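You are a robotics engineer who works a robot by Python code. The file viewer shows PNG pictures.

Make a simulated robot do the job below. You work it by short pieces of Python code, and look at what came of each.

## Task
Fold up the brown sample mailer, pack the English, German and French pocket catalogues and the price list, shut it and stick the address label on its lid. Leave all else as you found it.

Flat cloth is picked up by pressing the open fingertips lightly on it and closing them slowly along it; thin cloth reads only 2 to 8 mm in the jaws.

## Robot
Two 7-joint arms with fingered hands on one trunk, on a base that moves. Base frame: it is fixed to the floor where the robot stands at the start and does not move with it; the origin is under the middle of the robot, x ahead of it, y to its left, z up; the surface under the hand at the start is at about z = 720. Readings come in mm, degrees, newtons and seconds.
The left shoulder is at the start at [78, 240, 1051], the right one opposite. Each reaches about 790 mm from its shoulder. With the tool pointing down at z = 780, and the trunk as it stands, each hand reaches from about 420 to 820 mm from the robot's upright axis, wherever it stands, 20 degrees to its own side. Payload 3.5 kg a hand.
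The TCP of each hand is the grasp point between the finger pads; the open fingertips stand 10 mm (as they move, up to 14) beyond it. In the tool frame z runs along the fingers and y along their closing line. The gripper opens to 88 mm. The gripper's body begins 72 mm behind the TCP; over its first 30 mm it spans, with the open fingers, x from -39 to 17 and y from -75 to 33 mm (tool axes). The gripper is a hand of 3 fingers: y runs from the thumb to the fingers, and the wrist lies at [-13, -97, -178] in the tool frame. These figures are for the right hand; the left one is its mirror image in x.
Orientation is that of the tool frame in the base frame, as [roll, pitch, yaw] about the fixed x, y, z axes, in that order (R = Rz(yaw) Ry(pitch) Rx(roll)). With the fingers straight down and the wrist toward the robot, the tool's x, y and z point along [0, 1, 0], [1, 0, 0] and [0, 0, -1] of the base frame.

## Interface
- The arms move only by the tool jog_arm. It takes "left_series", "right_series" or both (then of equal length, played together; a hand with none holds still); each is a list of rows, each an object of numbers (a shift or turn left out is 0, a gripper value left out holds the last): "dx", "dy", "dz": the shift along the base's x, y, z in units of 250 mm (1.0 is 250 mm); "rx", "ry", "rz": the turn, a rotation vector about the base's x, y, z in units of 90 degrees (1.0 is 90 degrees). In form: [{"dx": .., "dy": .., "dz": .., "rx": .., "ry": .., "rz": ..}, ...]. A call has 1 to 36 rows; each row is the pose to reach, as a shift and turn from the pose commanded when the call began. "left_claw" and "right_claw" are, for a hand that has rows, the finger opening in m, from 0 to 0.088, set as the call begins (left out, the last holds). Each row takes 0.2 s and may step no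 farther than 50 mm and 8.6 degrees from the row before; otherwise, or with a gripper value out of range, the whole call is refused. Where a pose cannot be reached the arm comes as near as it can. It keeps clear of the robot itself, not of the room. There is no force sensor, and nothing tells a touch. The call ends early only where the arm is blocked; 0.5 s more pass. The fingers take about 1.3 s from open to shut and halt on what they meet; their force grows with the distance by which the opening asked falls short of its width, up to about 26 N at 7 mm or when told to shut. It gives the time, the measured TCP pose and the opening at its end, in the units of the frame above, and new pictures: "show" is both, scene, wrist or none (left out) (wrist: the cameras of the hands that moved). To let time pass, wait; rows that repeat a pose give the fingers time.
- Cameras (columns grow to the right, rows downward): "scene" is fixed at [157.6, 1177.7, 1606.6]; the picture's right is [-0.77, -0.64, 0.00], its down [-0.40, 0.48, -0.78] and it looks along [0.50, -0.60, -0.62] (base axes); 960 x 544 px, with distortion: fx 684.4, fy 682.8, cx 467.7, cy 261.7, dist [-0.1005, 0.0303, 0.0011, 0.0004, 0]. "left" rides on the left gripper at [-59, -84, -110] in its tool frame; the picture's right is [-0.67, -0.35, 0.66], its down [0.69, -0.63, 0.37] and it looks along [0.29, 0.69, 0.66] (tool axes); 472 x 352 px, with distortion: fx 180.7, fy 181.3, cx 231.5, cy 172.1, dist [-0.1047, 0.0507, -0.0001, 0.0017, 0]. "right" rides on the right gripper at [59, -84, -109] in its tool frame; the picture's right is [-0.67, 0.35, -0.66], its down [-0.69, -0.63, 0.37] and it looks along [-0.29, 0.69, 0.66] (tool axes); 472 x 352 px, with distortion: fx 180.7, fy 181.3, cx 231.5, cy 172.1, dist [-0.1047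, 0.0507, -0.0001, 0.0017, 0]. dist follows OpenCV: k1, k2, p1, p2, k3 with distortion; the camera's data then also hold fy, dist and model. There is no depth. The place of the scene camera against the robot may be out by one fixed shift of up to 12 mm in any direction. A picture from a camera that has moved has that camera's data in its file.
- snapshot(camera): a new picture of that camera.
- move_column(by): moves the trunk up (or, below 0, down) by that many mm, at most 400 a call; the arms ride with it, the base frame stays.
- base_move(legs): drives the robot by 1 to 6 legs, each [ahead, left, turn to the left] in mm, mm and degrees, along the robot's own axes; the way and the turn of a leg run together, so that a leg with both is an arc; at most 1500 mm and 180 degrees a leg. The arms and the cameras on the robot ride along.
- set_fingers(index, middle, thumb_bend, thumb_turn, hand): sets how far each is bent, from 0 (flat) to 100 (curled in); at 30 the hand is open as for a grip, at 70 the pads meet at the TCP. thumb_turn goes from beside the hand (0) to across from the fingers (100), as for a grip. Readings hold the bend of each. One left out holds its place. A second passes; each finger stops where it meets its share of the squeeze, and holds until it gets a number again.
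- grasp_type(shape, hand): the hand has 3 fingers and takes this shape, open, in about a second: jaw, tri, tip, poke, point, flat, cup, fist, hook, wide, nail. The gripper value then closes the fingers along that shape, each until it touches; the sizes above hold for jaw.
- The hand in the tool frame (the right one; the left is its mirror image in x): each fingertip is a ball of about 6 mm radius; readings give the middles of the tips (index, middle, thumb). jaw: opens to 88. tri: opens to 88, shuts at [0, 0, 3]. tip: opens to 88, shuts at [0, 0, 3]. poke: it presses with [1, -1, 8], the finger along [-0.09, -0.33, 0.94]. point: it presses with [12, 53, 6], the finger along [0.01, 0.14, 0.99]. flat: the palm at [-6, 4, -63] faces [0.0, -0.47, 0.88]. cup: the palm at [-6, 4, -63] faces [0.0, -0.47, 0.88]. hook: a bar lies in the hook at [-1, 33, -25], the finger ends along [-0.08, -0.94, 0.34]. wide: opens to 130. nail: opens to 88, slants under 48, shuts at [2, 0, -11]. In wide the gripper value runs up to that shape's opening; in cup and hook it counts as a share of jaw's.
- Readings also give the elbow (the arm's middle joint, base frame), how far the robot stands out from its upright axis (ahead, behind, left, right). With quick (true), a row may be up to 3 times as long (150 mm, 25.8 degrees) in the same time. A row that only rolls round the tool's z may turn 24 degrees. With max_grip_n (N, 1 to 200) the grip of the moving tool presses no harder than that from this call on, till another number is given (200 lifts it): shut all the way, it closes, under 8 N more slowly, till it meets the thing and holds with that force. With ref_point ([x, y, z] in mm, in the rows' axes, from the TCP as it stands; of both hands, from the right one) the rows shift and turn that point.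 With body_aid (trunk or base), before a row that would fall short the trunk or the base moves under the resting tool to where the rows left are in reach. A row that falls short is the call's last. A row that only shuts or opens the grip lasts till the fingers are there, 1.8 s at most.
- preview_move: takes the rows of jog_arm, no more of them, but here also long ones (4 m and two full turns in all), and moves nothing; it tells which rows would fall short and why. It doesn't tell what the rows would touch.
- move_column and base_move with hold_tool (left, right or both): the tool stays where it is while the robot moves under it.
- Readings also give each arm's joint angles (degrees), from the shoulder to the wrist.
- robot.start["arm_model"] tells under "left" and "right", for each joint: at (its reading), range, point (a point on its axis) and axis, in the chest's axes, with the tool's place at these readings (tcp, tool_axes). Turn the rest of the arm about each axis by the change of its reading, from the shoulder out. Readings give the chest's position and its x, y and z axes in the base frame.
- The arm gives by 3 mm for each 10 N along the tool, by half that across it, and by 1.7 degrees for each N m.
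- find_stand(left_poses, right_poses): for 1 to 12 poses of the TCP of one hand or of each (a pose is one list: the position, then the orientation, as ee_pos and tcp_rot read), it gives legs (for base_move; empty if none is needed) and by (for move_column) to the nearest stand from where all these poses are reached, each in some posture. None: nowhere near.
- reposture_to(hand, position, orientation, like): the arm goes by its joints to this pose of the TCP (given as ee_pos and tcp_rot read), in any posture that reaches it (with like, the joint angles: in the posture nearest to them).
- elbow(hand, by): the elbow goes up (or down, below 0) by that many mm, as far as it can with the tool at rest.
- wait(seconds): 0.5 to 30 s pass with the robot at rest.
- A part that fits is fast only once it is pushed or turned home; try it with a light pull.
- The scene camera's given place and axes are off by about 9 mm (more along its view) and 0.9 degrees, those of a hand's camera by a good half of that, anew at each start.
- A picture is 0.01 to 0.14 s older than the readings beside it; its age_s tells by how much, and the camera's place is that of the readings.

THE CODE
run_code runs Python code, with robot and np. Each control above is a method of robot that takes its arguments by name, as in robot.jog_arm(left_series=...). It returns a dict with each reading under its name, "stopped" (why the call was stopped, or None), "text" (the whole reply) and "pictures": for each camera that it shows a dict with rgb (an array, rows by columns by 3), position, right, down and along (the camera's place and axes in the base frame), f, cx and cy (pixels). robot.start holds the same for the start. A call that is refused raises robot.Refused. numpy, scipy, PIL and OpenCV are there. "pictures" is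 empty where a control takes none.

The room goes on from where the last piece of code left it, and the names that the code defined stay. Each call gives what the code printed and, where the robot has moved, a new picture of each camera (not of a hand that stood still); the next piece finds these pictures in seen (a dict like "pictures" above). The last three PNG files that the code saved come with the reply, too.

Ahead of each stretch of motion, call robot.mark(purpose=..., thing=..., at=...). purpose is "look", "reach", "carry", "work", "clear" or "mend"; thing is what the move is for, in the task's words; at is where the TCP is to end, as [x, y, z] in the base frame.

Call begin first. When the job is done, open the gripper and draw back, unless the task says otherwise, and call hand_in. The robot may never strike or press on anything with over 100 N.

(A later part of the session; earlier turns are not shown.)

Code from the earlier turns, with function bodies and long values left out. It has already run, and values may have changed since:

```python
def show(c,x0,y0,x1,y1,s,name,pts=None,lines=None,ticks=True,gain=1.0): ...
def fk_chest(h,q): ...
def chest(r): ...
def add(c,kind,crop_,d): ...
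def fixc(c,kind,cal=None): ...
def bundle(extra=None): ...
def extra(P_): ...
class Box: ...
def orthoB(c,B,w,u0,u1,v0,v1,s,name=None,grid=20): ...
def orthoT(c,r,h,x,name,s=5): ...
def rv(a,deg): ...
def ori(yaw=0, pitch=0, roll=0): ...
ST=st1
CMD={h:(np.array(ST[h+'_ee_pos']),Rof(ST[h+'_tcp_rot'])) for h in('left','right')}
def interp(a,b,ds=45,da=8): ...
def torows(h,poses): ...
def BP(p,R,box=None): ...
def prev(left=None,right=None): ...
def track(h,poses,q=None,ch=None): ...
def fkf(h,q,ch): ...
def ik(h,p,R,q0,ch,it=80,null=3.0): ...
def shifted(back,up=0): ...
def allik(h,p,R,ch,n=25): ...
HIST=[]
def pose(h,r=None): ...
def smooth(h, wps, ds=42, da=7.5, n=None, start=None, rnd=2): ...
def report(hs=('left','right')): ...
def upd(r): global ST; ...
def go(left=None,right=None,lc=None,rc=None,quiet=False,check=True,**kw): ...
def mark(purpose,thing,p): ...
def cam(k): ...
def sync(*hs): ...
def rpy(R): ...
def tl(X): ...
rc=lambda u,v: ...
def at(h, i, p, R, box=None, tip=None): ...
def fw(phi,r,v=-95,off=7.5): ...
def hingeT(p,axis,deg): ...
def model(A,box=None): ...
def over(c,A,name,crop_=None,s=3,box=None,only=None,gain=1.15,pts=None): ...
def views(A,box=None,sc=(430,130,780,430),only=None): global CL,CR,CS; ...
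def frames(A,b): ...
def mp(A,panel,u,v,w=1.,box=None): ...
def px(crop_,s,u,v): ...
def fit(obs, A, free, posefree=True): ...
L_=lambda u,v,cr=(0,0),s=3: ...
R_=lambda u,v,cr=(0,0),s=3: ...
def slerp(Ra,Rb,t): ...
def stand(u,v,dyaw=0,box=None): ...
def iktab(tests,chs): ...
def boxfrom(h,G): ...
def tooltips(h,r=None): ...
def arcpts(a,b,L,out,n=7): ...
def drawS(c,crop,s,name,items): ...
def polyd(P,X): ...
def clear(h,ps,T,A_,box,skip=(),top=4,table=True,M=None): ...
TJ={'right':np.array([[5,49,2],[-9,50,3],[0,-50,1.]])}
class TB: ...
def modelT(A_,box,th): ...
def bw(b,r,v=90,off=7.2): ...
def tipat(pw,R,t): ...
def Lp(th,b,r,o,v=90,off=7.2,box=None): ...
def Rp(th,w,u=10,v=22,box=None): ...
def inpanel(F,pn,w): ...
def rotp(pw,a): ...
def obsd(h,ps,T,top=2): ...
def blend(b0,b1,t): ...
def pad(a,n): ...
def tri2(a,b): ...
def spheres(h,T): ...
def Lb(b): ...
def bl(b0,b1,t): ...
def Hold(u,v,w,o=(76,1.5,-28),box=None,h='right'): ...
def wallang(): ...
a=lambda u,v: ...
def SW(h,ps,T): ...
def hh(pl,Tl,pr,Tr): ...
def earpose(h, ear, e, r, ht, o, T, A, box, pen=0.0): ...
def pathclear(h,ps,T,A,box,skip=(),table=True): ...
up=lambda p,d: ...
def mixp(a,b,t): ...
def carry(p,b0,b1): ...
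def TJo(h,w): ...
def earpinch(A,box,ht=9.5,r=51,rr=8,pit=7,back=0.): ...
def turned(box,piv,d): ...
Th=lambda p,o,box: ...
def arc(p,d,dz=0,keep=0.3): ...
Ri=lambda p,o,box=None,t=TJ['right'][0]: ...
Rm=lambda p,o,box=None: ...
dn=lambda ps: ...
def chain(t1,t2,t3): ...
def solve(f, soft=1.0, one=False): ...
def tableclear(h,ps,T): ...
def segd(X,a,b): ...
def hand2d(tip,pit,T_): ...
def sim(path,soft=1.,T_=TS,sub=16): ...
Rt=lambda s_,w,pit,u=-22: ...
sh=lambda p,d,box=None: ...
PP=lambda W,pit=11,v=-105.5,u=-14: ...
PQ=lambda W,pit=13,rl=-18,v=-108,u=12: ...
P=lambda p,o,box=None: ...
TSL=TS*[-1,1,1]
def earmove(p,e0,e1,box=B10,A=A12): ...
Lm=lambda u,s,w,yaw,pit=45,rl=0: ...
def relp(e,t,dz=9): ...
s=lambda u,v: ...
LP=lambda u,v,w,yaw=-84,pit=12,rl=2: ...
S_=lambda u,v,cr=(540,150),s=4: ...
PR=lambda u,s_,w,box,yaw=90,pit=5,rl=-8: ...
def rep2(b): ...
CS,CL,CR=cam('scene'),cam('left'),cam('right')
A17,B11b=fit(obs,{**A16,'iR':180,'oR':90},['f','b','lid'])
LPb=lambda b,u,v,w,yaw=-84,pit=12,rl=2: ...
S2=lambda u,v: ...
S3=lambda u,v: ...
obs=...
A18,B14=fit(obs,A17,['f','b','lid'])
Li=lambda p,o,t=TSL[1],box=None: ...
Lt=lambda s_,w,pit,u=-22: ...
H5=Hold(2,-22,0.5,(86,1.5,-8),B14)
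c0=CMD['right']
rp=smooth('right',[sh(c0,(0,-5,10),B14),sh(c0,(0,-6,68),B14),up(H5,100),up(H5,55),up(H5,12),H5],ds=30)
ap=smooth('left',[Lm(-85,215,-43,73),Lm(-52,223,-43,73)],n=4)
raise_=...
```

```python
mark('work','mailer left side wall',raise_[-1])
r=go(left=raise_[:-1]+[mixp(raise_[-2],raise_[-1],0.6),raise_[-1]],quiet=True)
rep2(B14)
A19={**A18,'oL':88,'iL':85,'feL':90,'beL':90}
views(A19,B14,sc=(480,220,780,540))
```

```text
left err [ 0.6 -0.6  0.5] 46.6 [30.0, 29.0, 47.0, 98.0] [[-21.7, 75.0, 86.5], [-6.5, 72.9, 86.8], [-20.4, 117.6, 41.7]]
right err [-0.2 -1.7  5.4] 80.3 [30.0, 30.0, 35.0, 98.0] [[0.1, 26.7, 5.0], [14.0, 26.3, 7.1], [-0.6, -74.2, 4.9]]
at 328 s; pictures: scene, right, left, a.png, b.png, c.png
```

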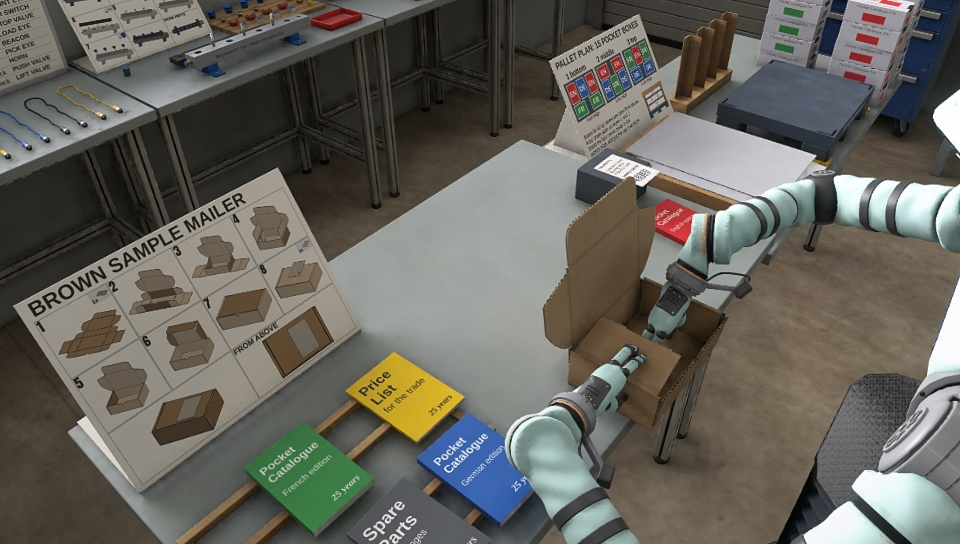

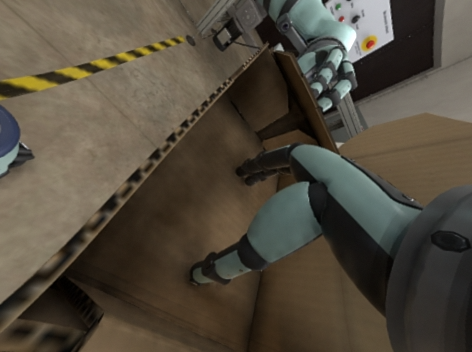

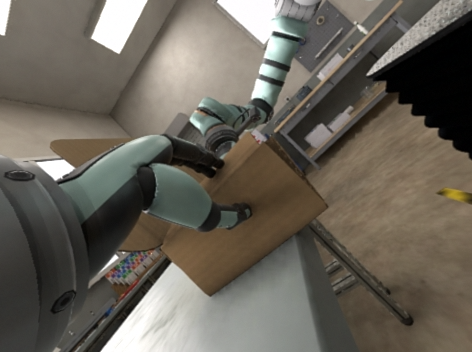

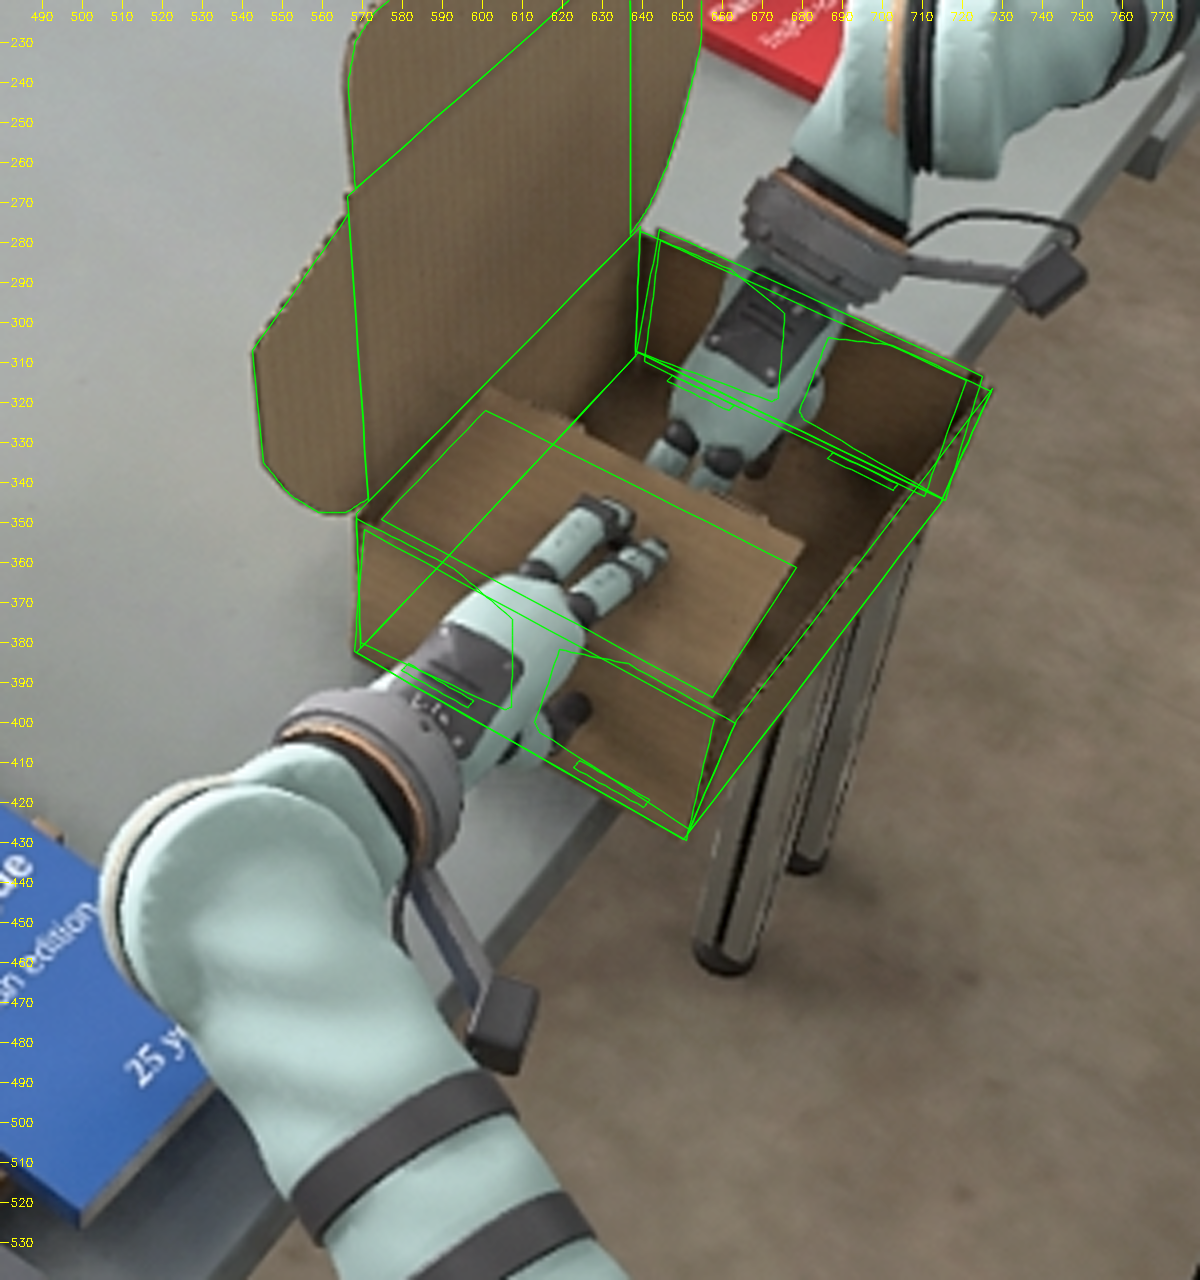

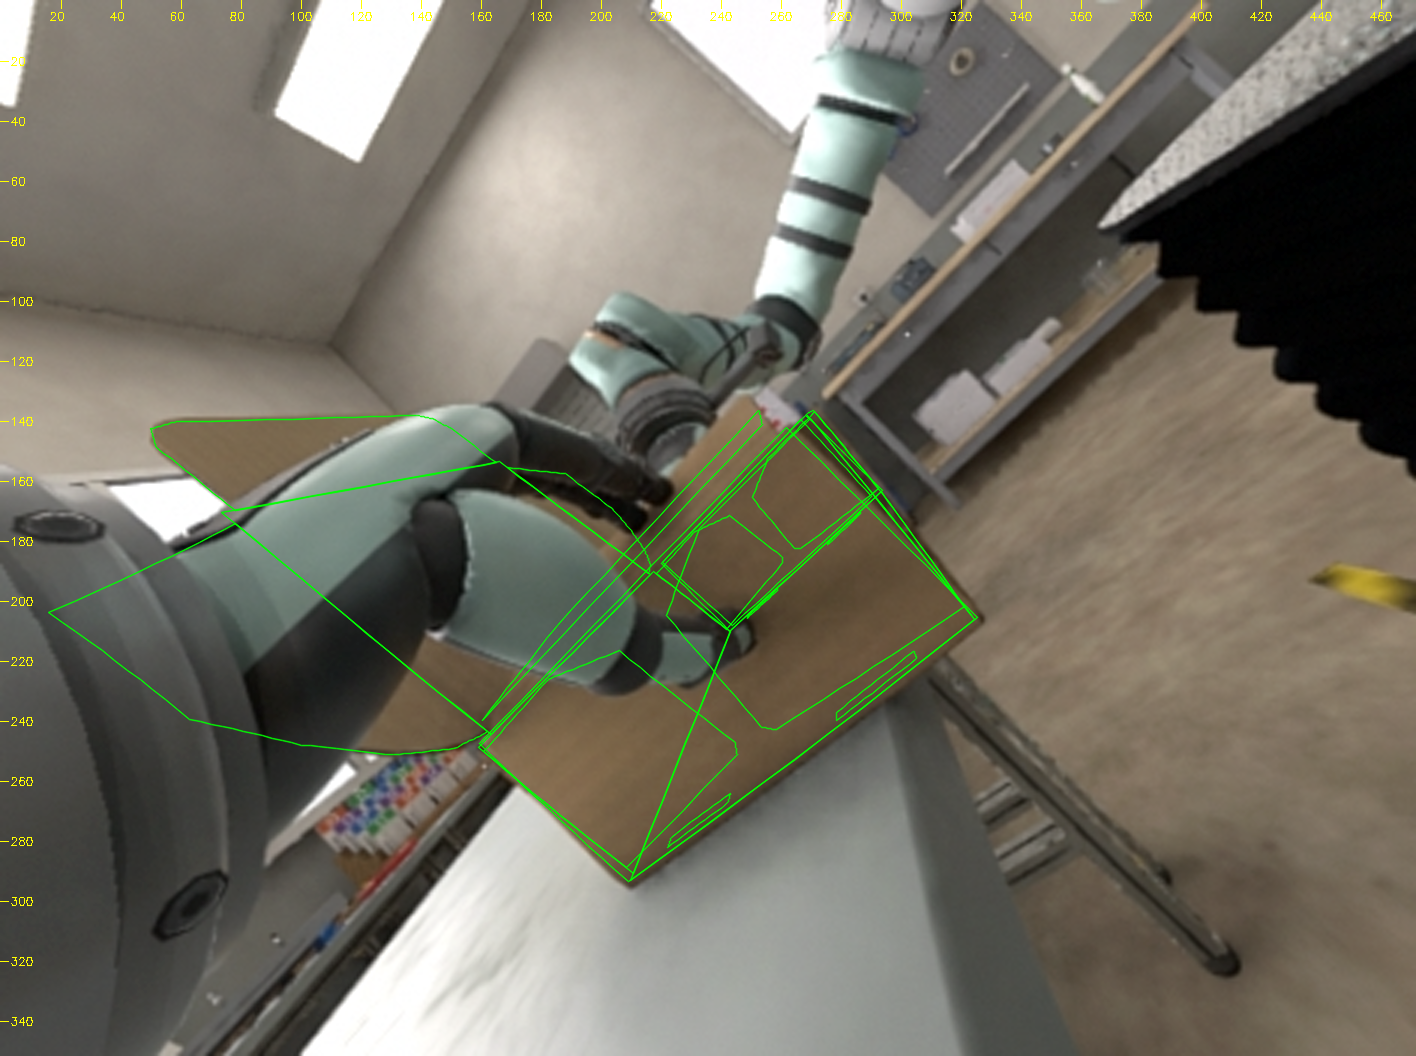

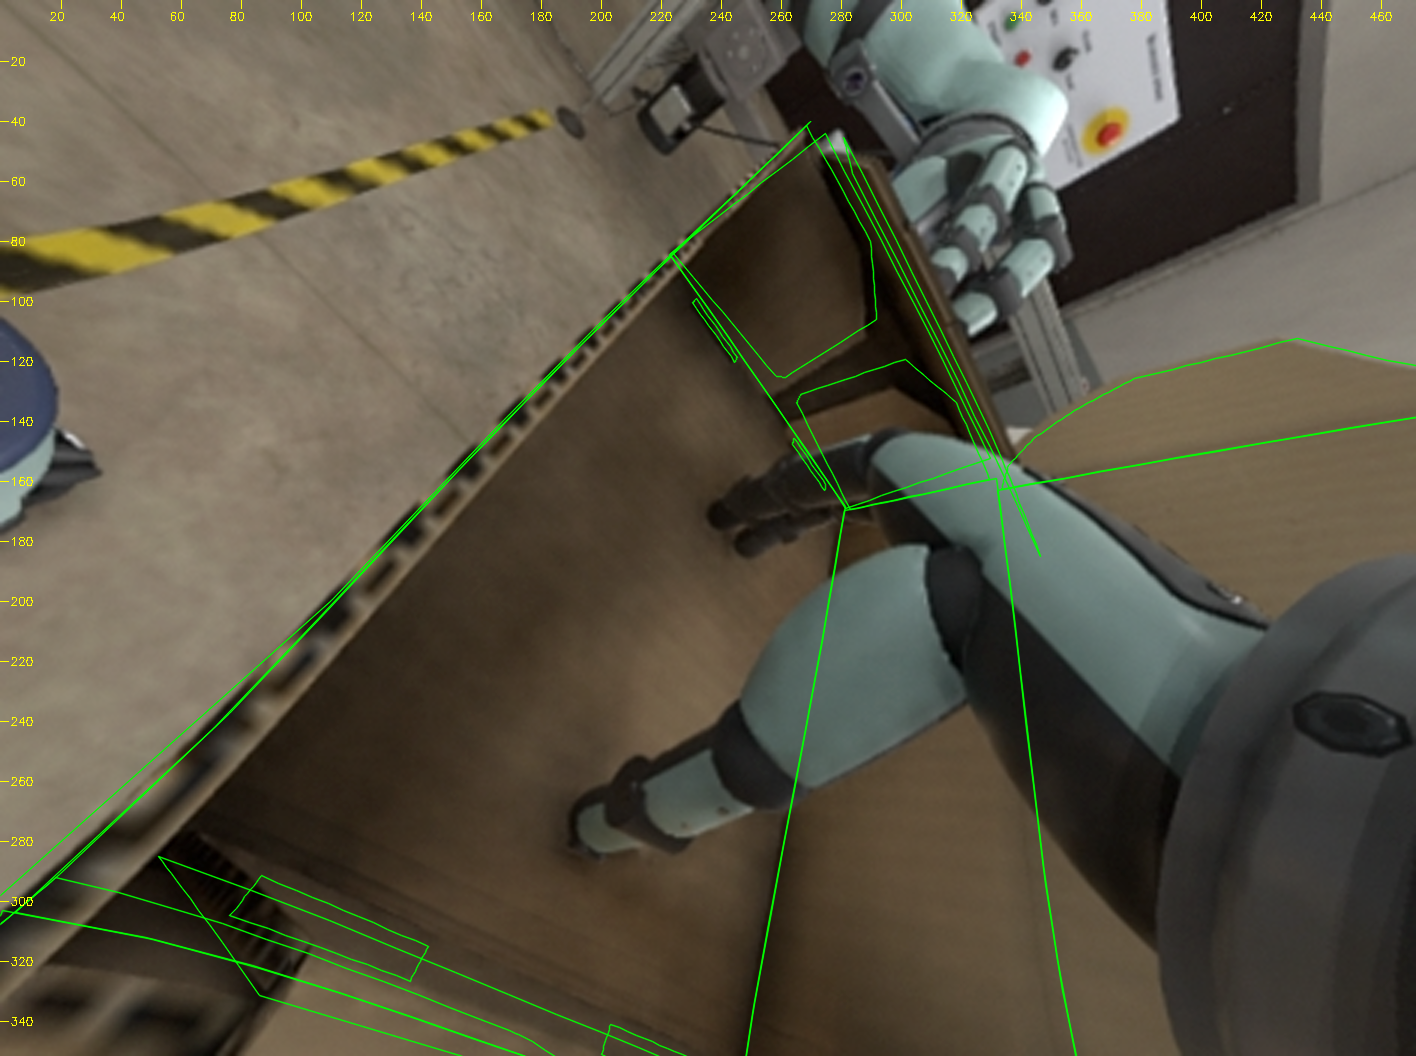

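```python
PL=lambda u,s_,w,box,yaw=-90,pit=5,rl=8:tipat(box.W((u,s_,w)),box.R@ori(yaw,pit,rl),np.array([0,0,3.]))
st3=[Lt(118.3,w,p) for p,w in [(40,41),(33,40),(26,39),(19,37.5),(14,36.5),(11,35)]]
print(B14.L(st3[-1][0]))
fin=PL(-21,109.5,20,B14,pit=5,rl=5)
st4=[mixp(st3[-1],fin,t) for t in (0.15,0.4,0.65,0.85,1,1,1)]
print(prev(left=st3+st4), min(hh(p,TSL,H5,TJ['right']) for p in st3+st4))
mark('work','mailer left inner wall',fin)
r=go(left=st3,quiet=True)
rep2(B14)
if not r['stopped']:
    r=go(left=st4,lc=0,max_grip_n=22,quiet=True)
    r=upd(robot.wait(seconds=1.0))
rep2(B14)
A20={**A19,'oL':90,'iL':180}
views(A20,B14,sc=(520,270,740,450))
show(CR,210,30,350,190,8,'c.png',gain=2.2)
```

```text
[-16.5        106.60484541  39.8200995 ]
every row is in reach
left fingertips at the last pose, as now bent (base frame): [[404.0, 487.0, 808.0], [418.0, 485.0, 808.0], [404.0, 548.0, 801.0]] (21.2, 'mid7', 'mid3')
left err [-0.6 -0.2  3.1] 46.5 [31.0, 29.0, 67.0, 99.0] [[-22.4, 57.5, 50.5], [-7.5, 55.5, 50.6], [-20.9, 117.1, 38.4]]
right err [-0.1 -2.1  5.8] 77.2 [32.0, 30.0, 38.0, 97.0] [[0.4, 25.6, 5.8], [14.0, 25.9, 7.3], [-1.5, -75.3, 5.5]]
left err [-1.1  2.7  2.2] 28.4 [48.0, 46.0, 75.0, 100.0] [[-26.3, 83.3, 23.1], [-13.5, 80.9, 25.9], [-25.2, 112.2, 24.5]]
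right err [-0.9  0.3  6. ] 76.1 [32.0, 32.0, 38.0, 97.0] [[-0.5, 28.0, 6.3], [12.7, 25.1, 8.0], [-0.8, -70.6, 5.5]]
at 336 s; pictures: scene, left, a.png, b.png, c.png
```

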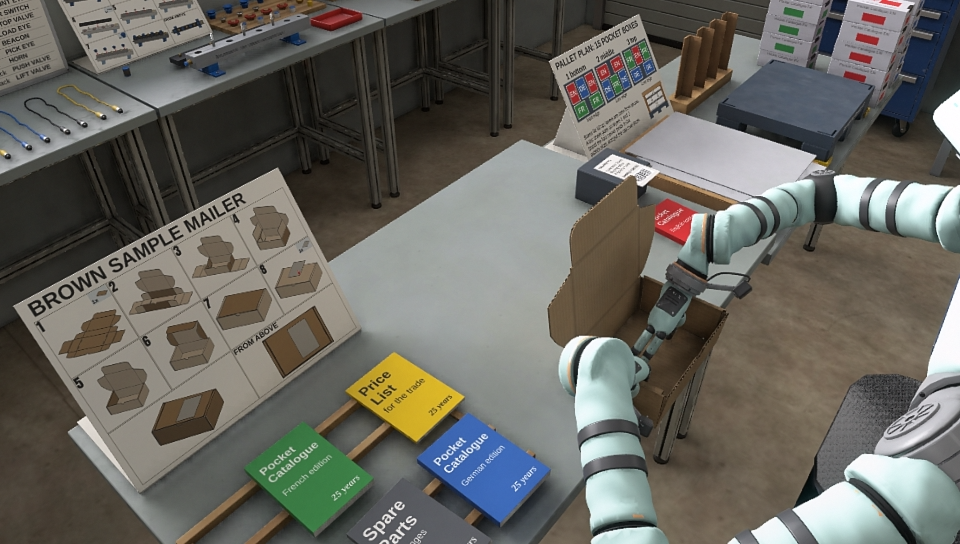

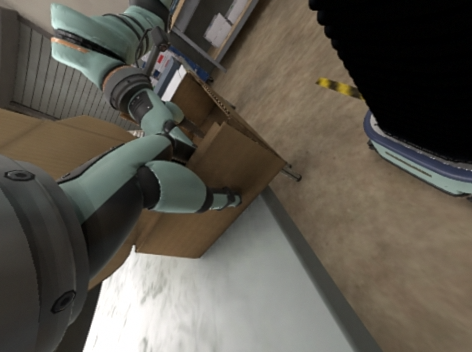

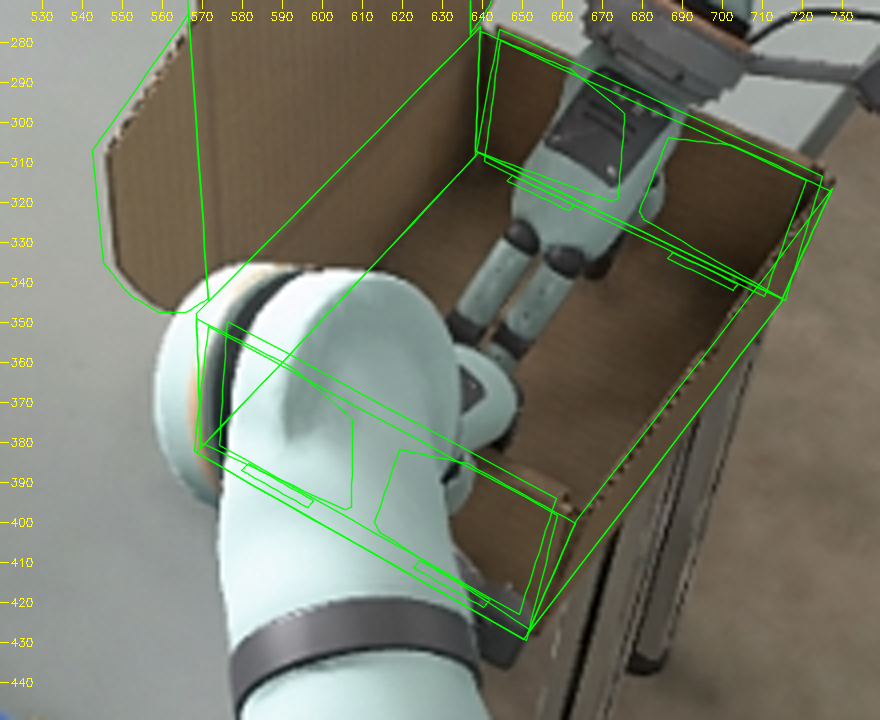

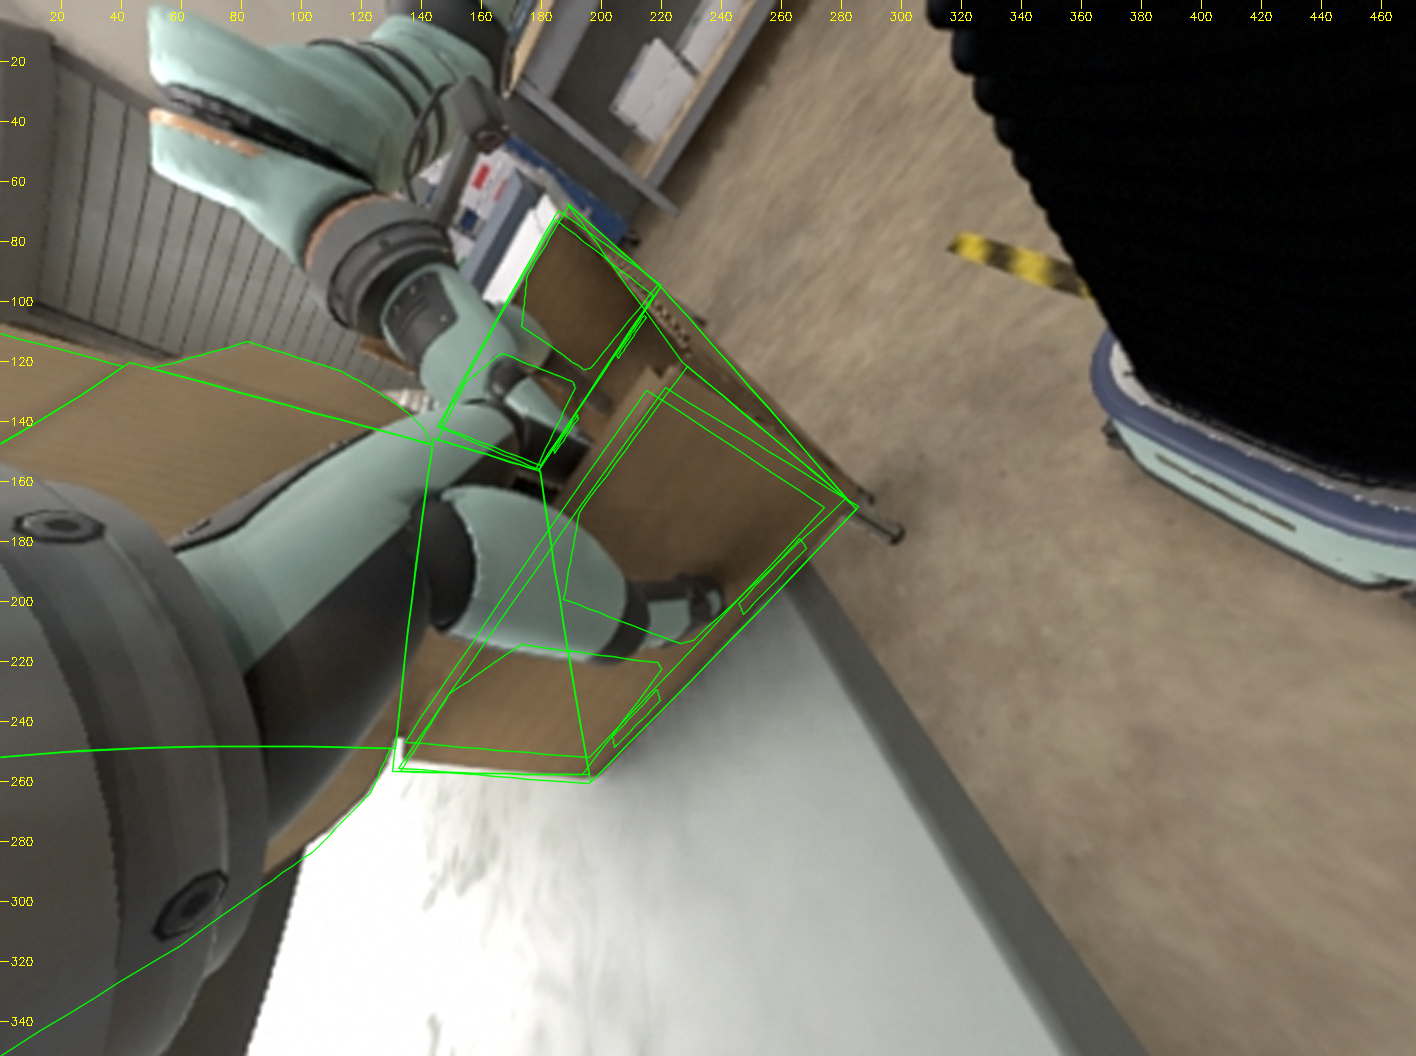

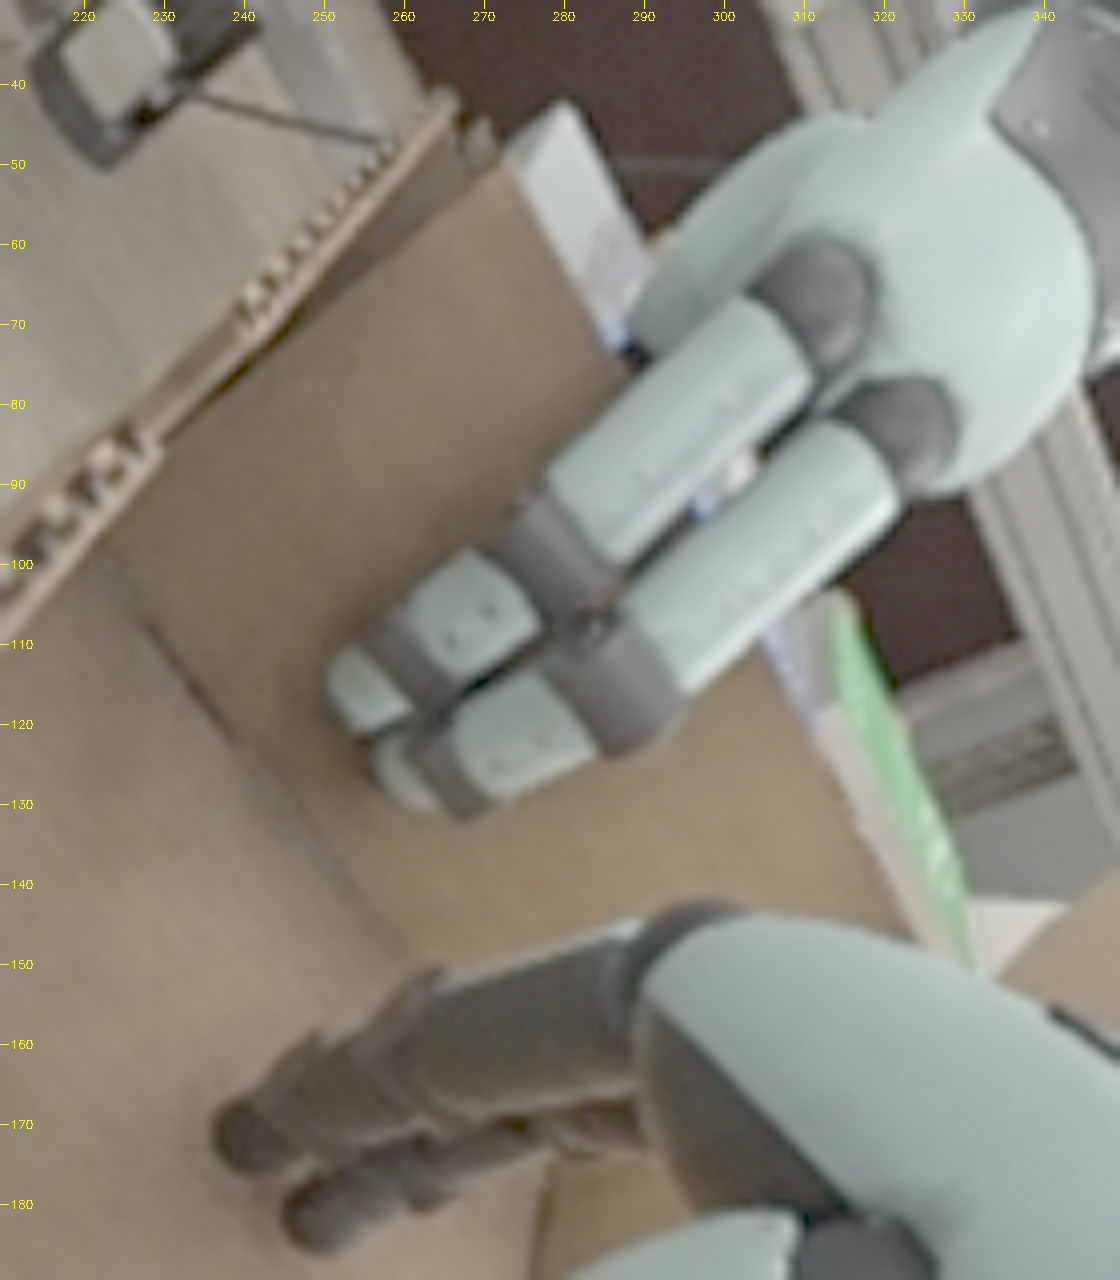

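```python
r=go(left=[PL(-21,114,21,B14,rl=5),PL(-21,119,21.5,B14,rl=5),PL(-21,121,21.5,B14,rl=5)],lc=0,max_grip_n=200,quiet=True)
rep2(B14)
CR=cam('right');show(CR,210,30,350,190,8,'c.png',gain=2.2)
```

```text
left err [-1.  -2.5  0.1] 12.3 [55.0, 54.0, 70.0, 100.0] [[-27.0, 94.1, 24.0], [-14.4, 94.8, 25.7], [-25.3, 110.8, 24.7]]
right err [0.  0.1 5.8] 75.2 [32.0, 29.0, 38.0, 97.0] [[0.7, 27.8, 5.4], [13.9, 29.8, 5.9], [-2.1, -68.3, 6.4]]
at 339 s; pictures: scene, left, c.png
```

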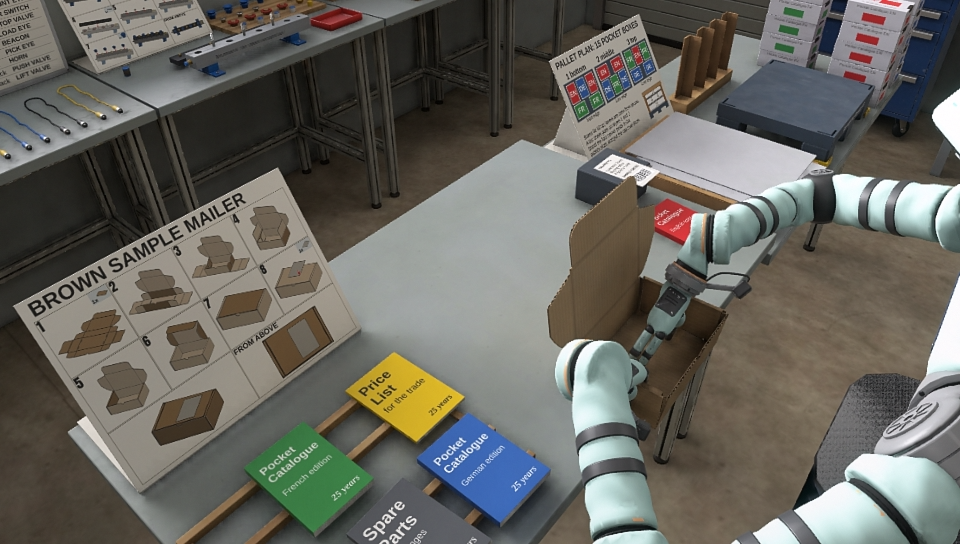

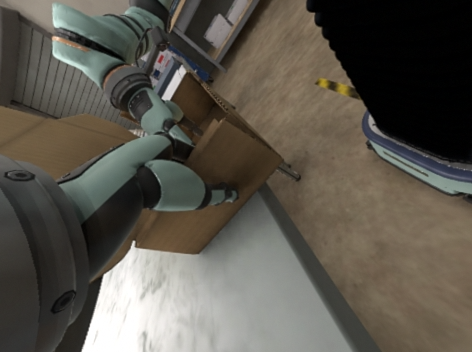

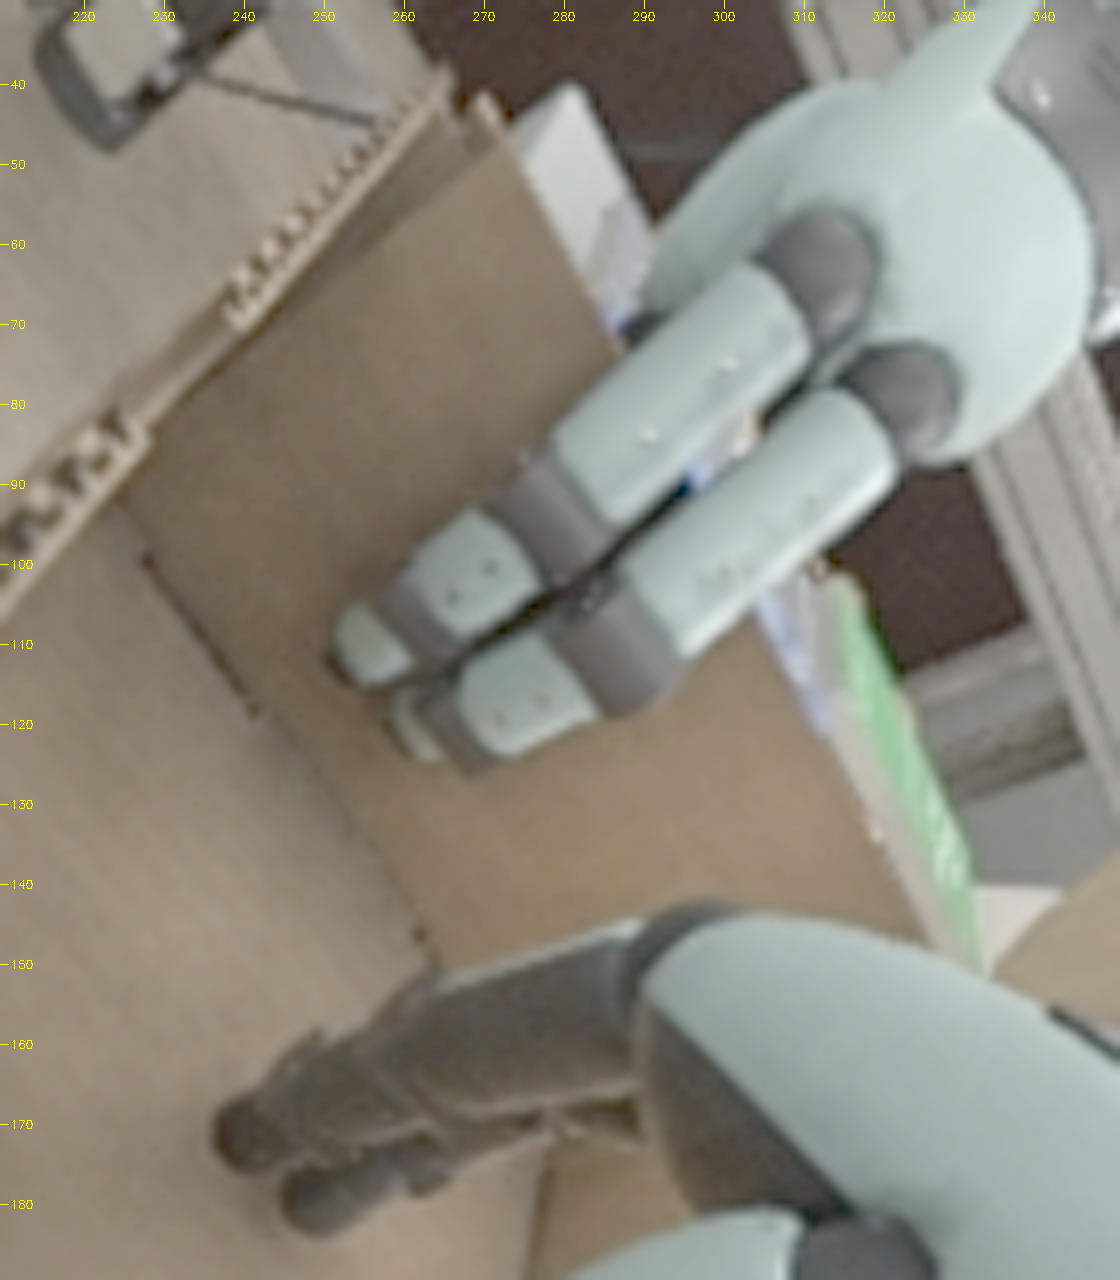

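```python
views(A20,B14,sc=(520,150,760,450))
tr=(TJ['right'][0]+TJ['right'][1])/2; TR0=TJ['right']
RP=lambda b,u,v,w,yaw=78,pit=12,rl=-2:tipat(b.W((u,v,w)),b.R@ori(yaw,pit,rl),tr)
Ab={**A20,'b':87}
pl=pose('left');TLc=np.array(ST['left_fingertips'])
for u in (30,38,46):
  for yaw in (84,78,72):
    p=RP(B14,u,102,78,yaw); print(u,yaw,clear('right',p,TR0,Ab,B14,skip=('oL','iL','beL'),top=2),hh(pl,TLc,p,TR0))
```

```text
30 84 [(25.0, 'tuck', 'wrist'), (25.8, 'lid', 'wrist')] (23.7, 'palm', 'idx5')
30 78 [(31.2, 'lfL', 'mid7'), (31.2, 'lid', 'mid7')] (22.9, 'palm', 'idx5')
30 72 [(31.3, 'lfL', 'mid7'), (31.3, 'lid', 'mid7')] (22.1, 'palm', 'idx4')
38 84 [(17.0, 'tuck', 'wrist'), (18.0, 'lid', 'wrist')] (31.3, 'palm', 'idx5')
38 78 [(23.2, 'lfL', 'mid7'), (23.3, 'lid', 'mid7')] (30.5, 'palm', 'idx5')
38 72 [(23.3, 'lfL', 'mid7'), (23.4, 'lid', 'mid7')] (29.5, 'palm', 'idx4')
46 84 [(9.1, 'tuck', 'wrist'), (10.3, 'lid', 'wrist')] (39.0, 'palm', 'idx5')
46 78 [(15.2, 'lfL', 'mid7'), (15.3, 'lid', 'mid7')] (38.1, 'palm', 'idx4')
46 72 [(15.4, 'lfL', 'mid7'), (15.4, 'lid', 'mid7')] (37.0, 'palm', 'idx4')
at 341 s; pictures: a.png, b.png, c.png
```

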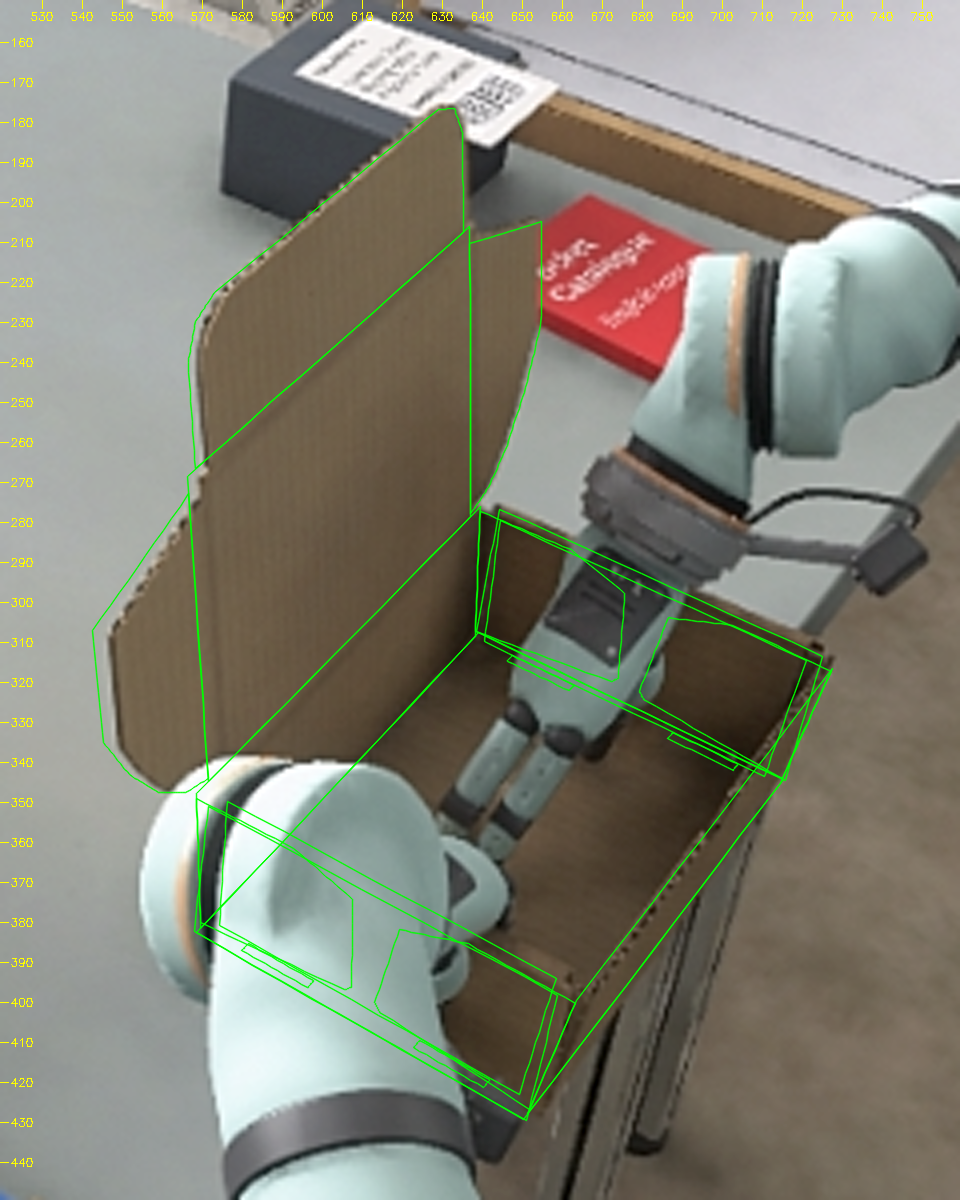

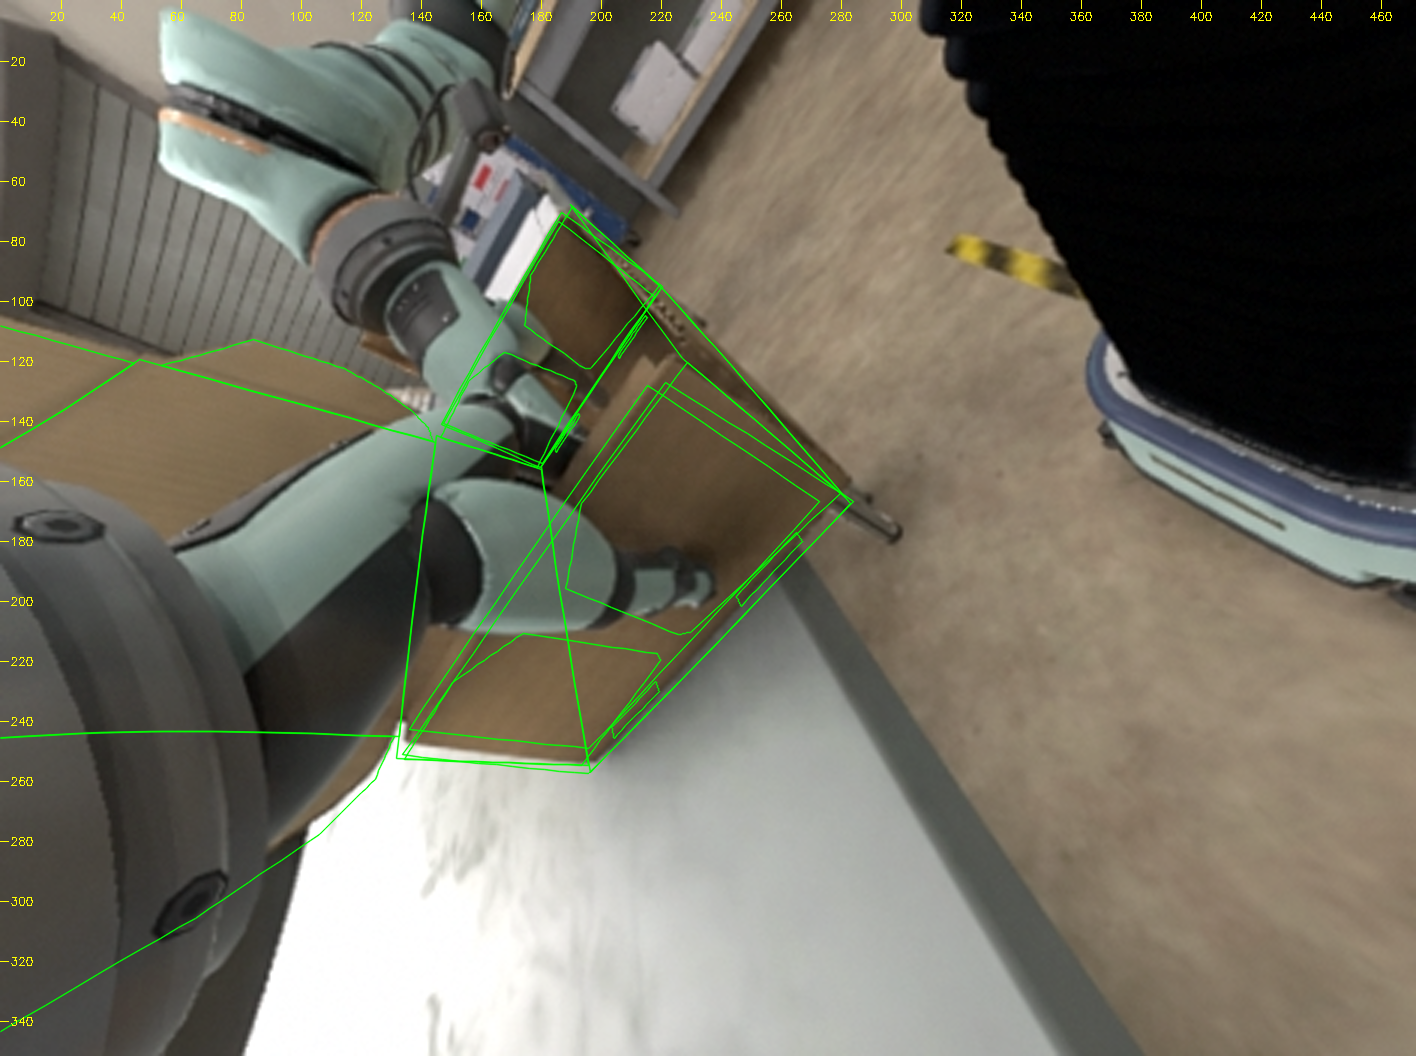

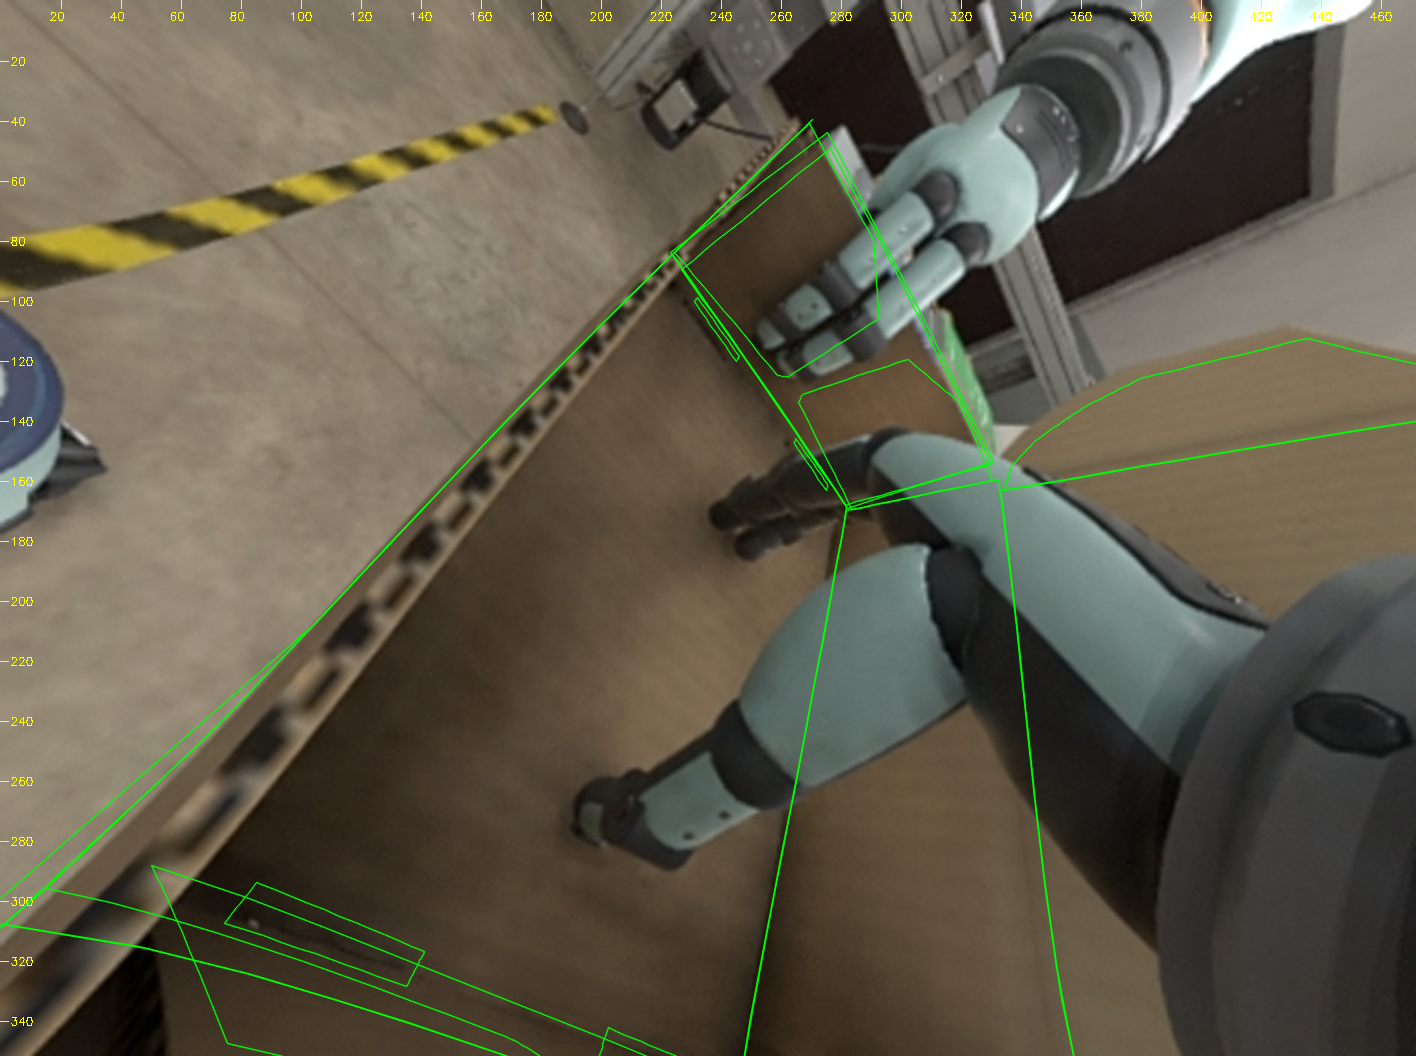

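```python
rp=smooth('right',[up(H5,18),RP(B14,24,52,72,85,6,-5),RP(B14,31,85,99,84,11),RP(B14,32,101.5,92,84,12)],ds=32)
print(pathclear('right',rp[1:],TR0,Ab,B14),min(hh(pl,TLc,p,TR0) for p in rp))
mark('reach','mailer left inner wall',rp[-1])
r=go(left=[PL(-21,119,21.5,B14,rl=5)],right=rp,quiet=True)
r=upd(robot.wait(seconds=0.5))
rep2(B14)
views(A20,B14,sc=(520,150,760,450))
over(CR,A20,'c.png',(180,60,360,230),7,B14,None)
```

```text
((14.5, 'iL', 'mid7'), 3) (25.9, 'palm', 'idx6')
left err [ 0.7  0.9 -0.1] 12.2 [55.0, 55.0, 70.0, 100.0] [[-25.7, 97.0, 23.4], [-12.7, 96.2, 25.5], [-23.9, 113.2, 25.1]]
right err [ 1.9 -3.5  0.9] 84.4 [32.0, 30.0, 31.0, 97.0] [[26.8, 98.8, 92.6], [41.7, 98.2, 92.9], [22.5, 0.4, 74.0]]
at 344 s; pictures: scene, right, a.png, b.png, c.png
```

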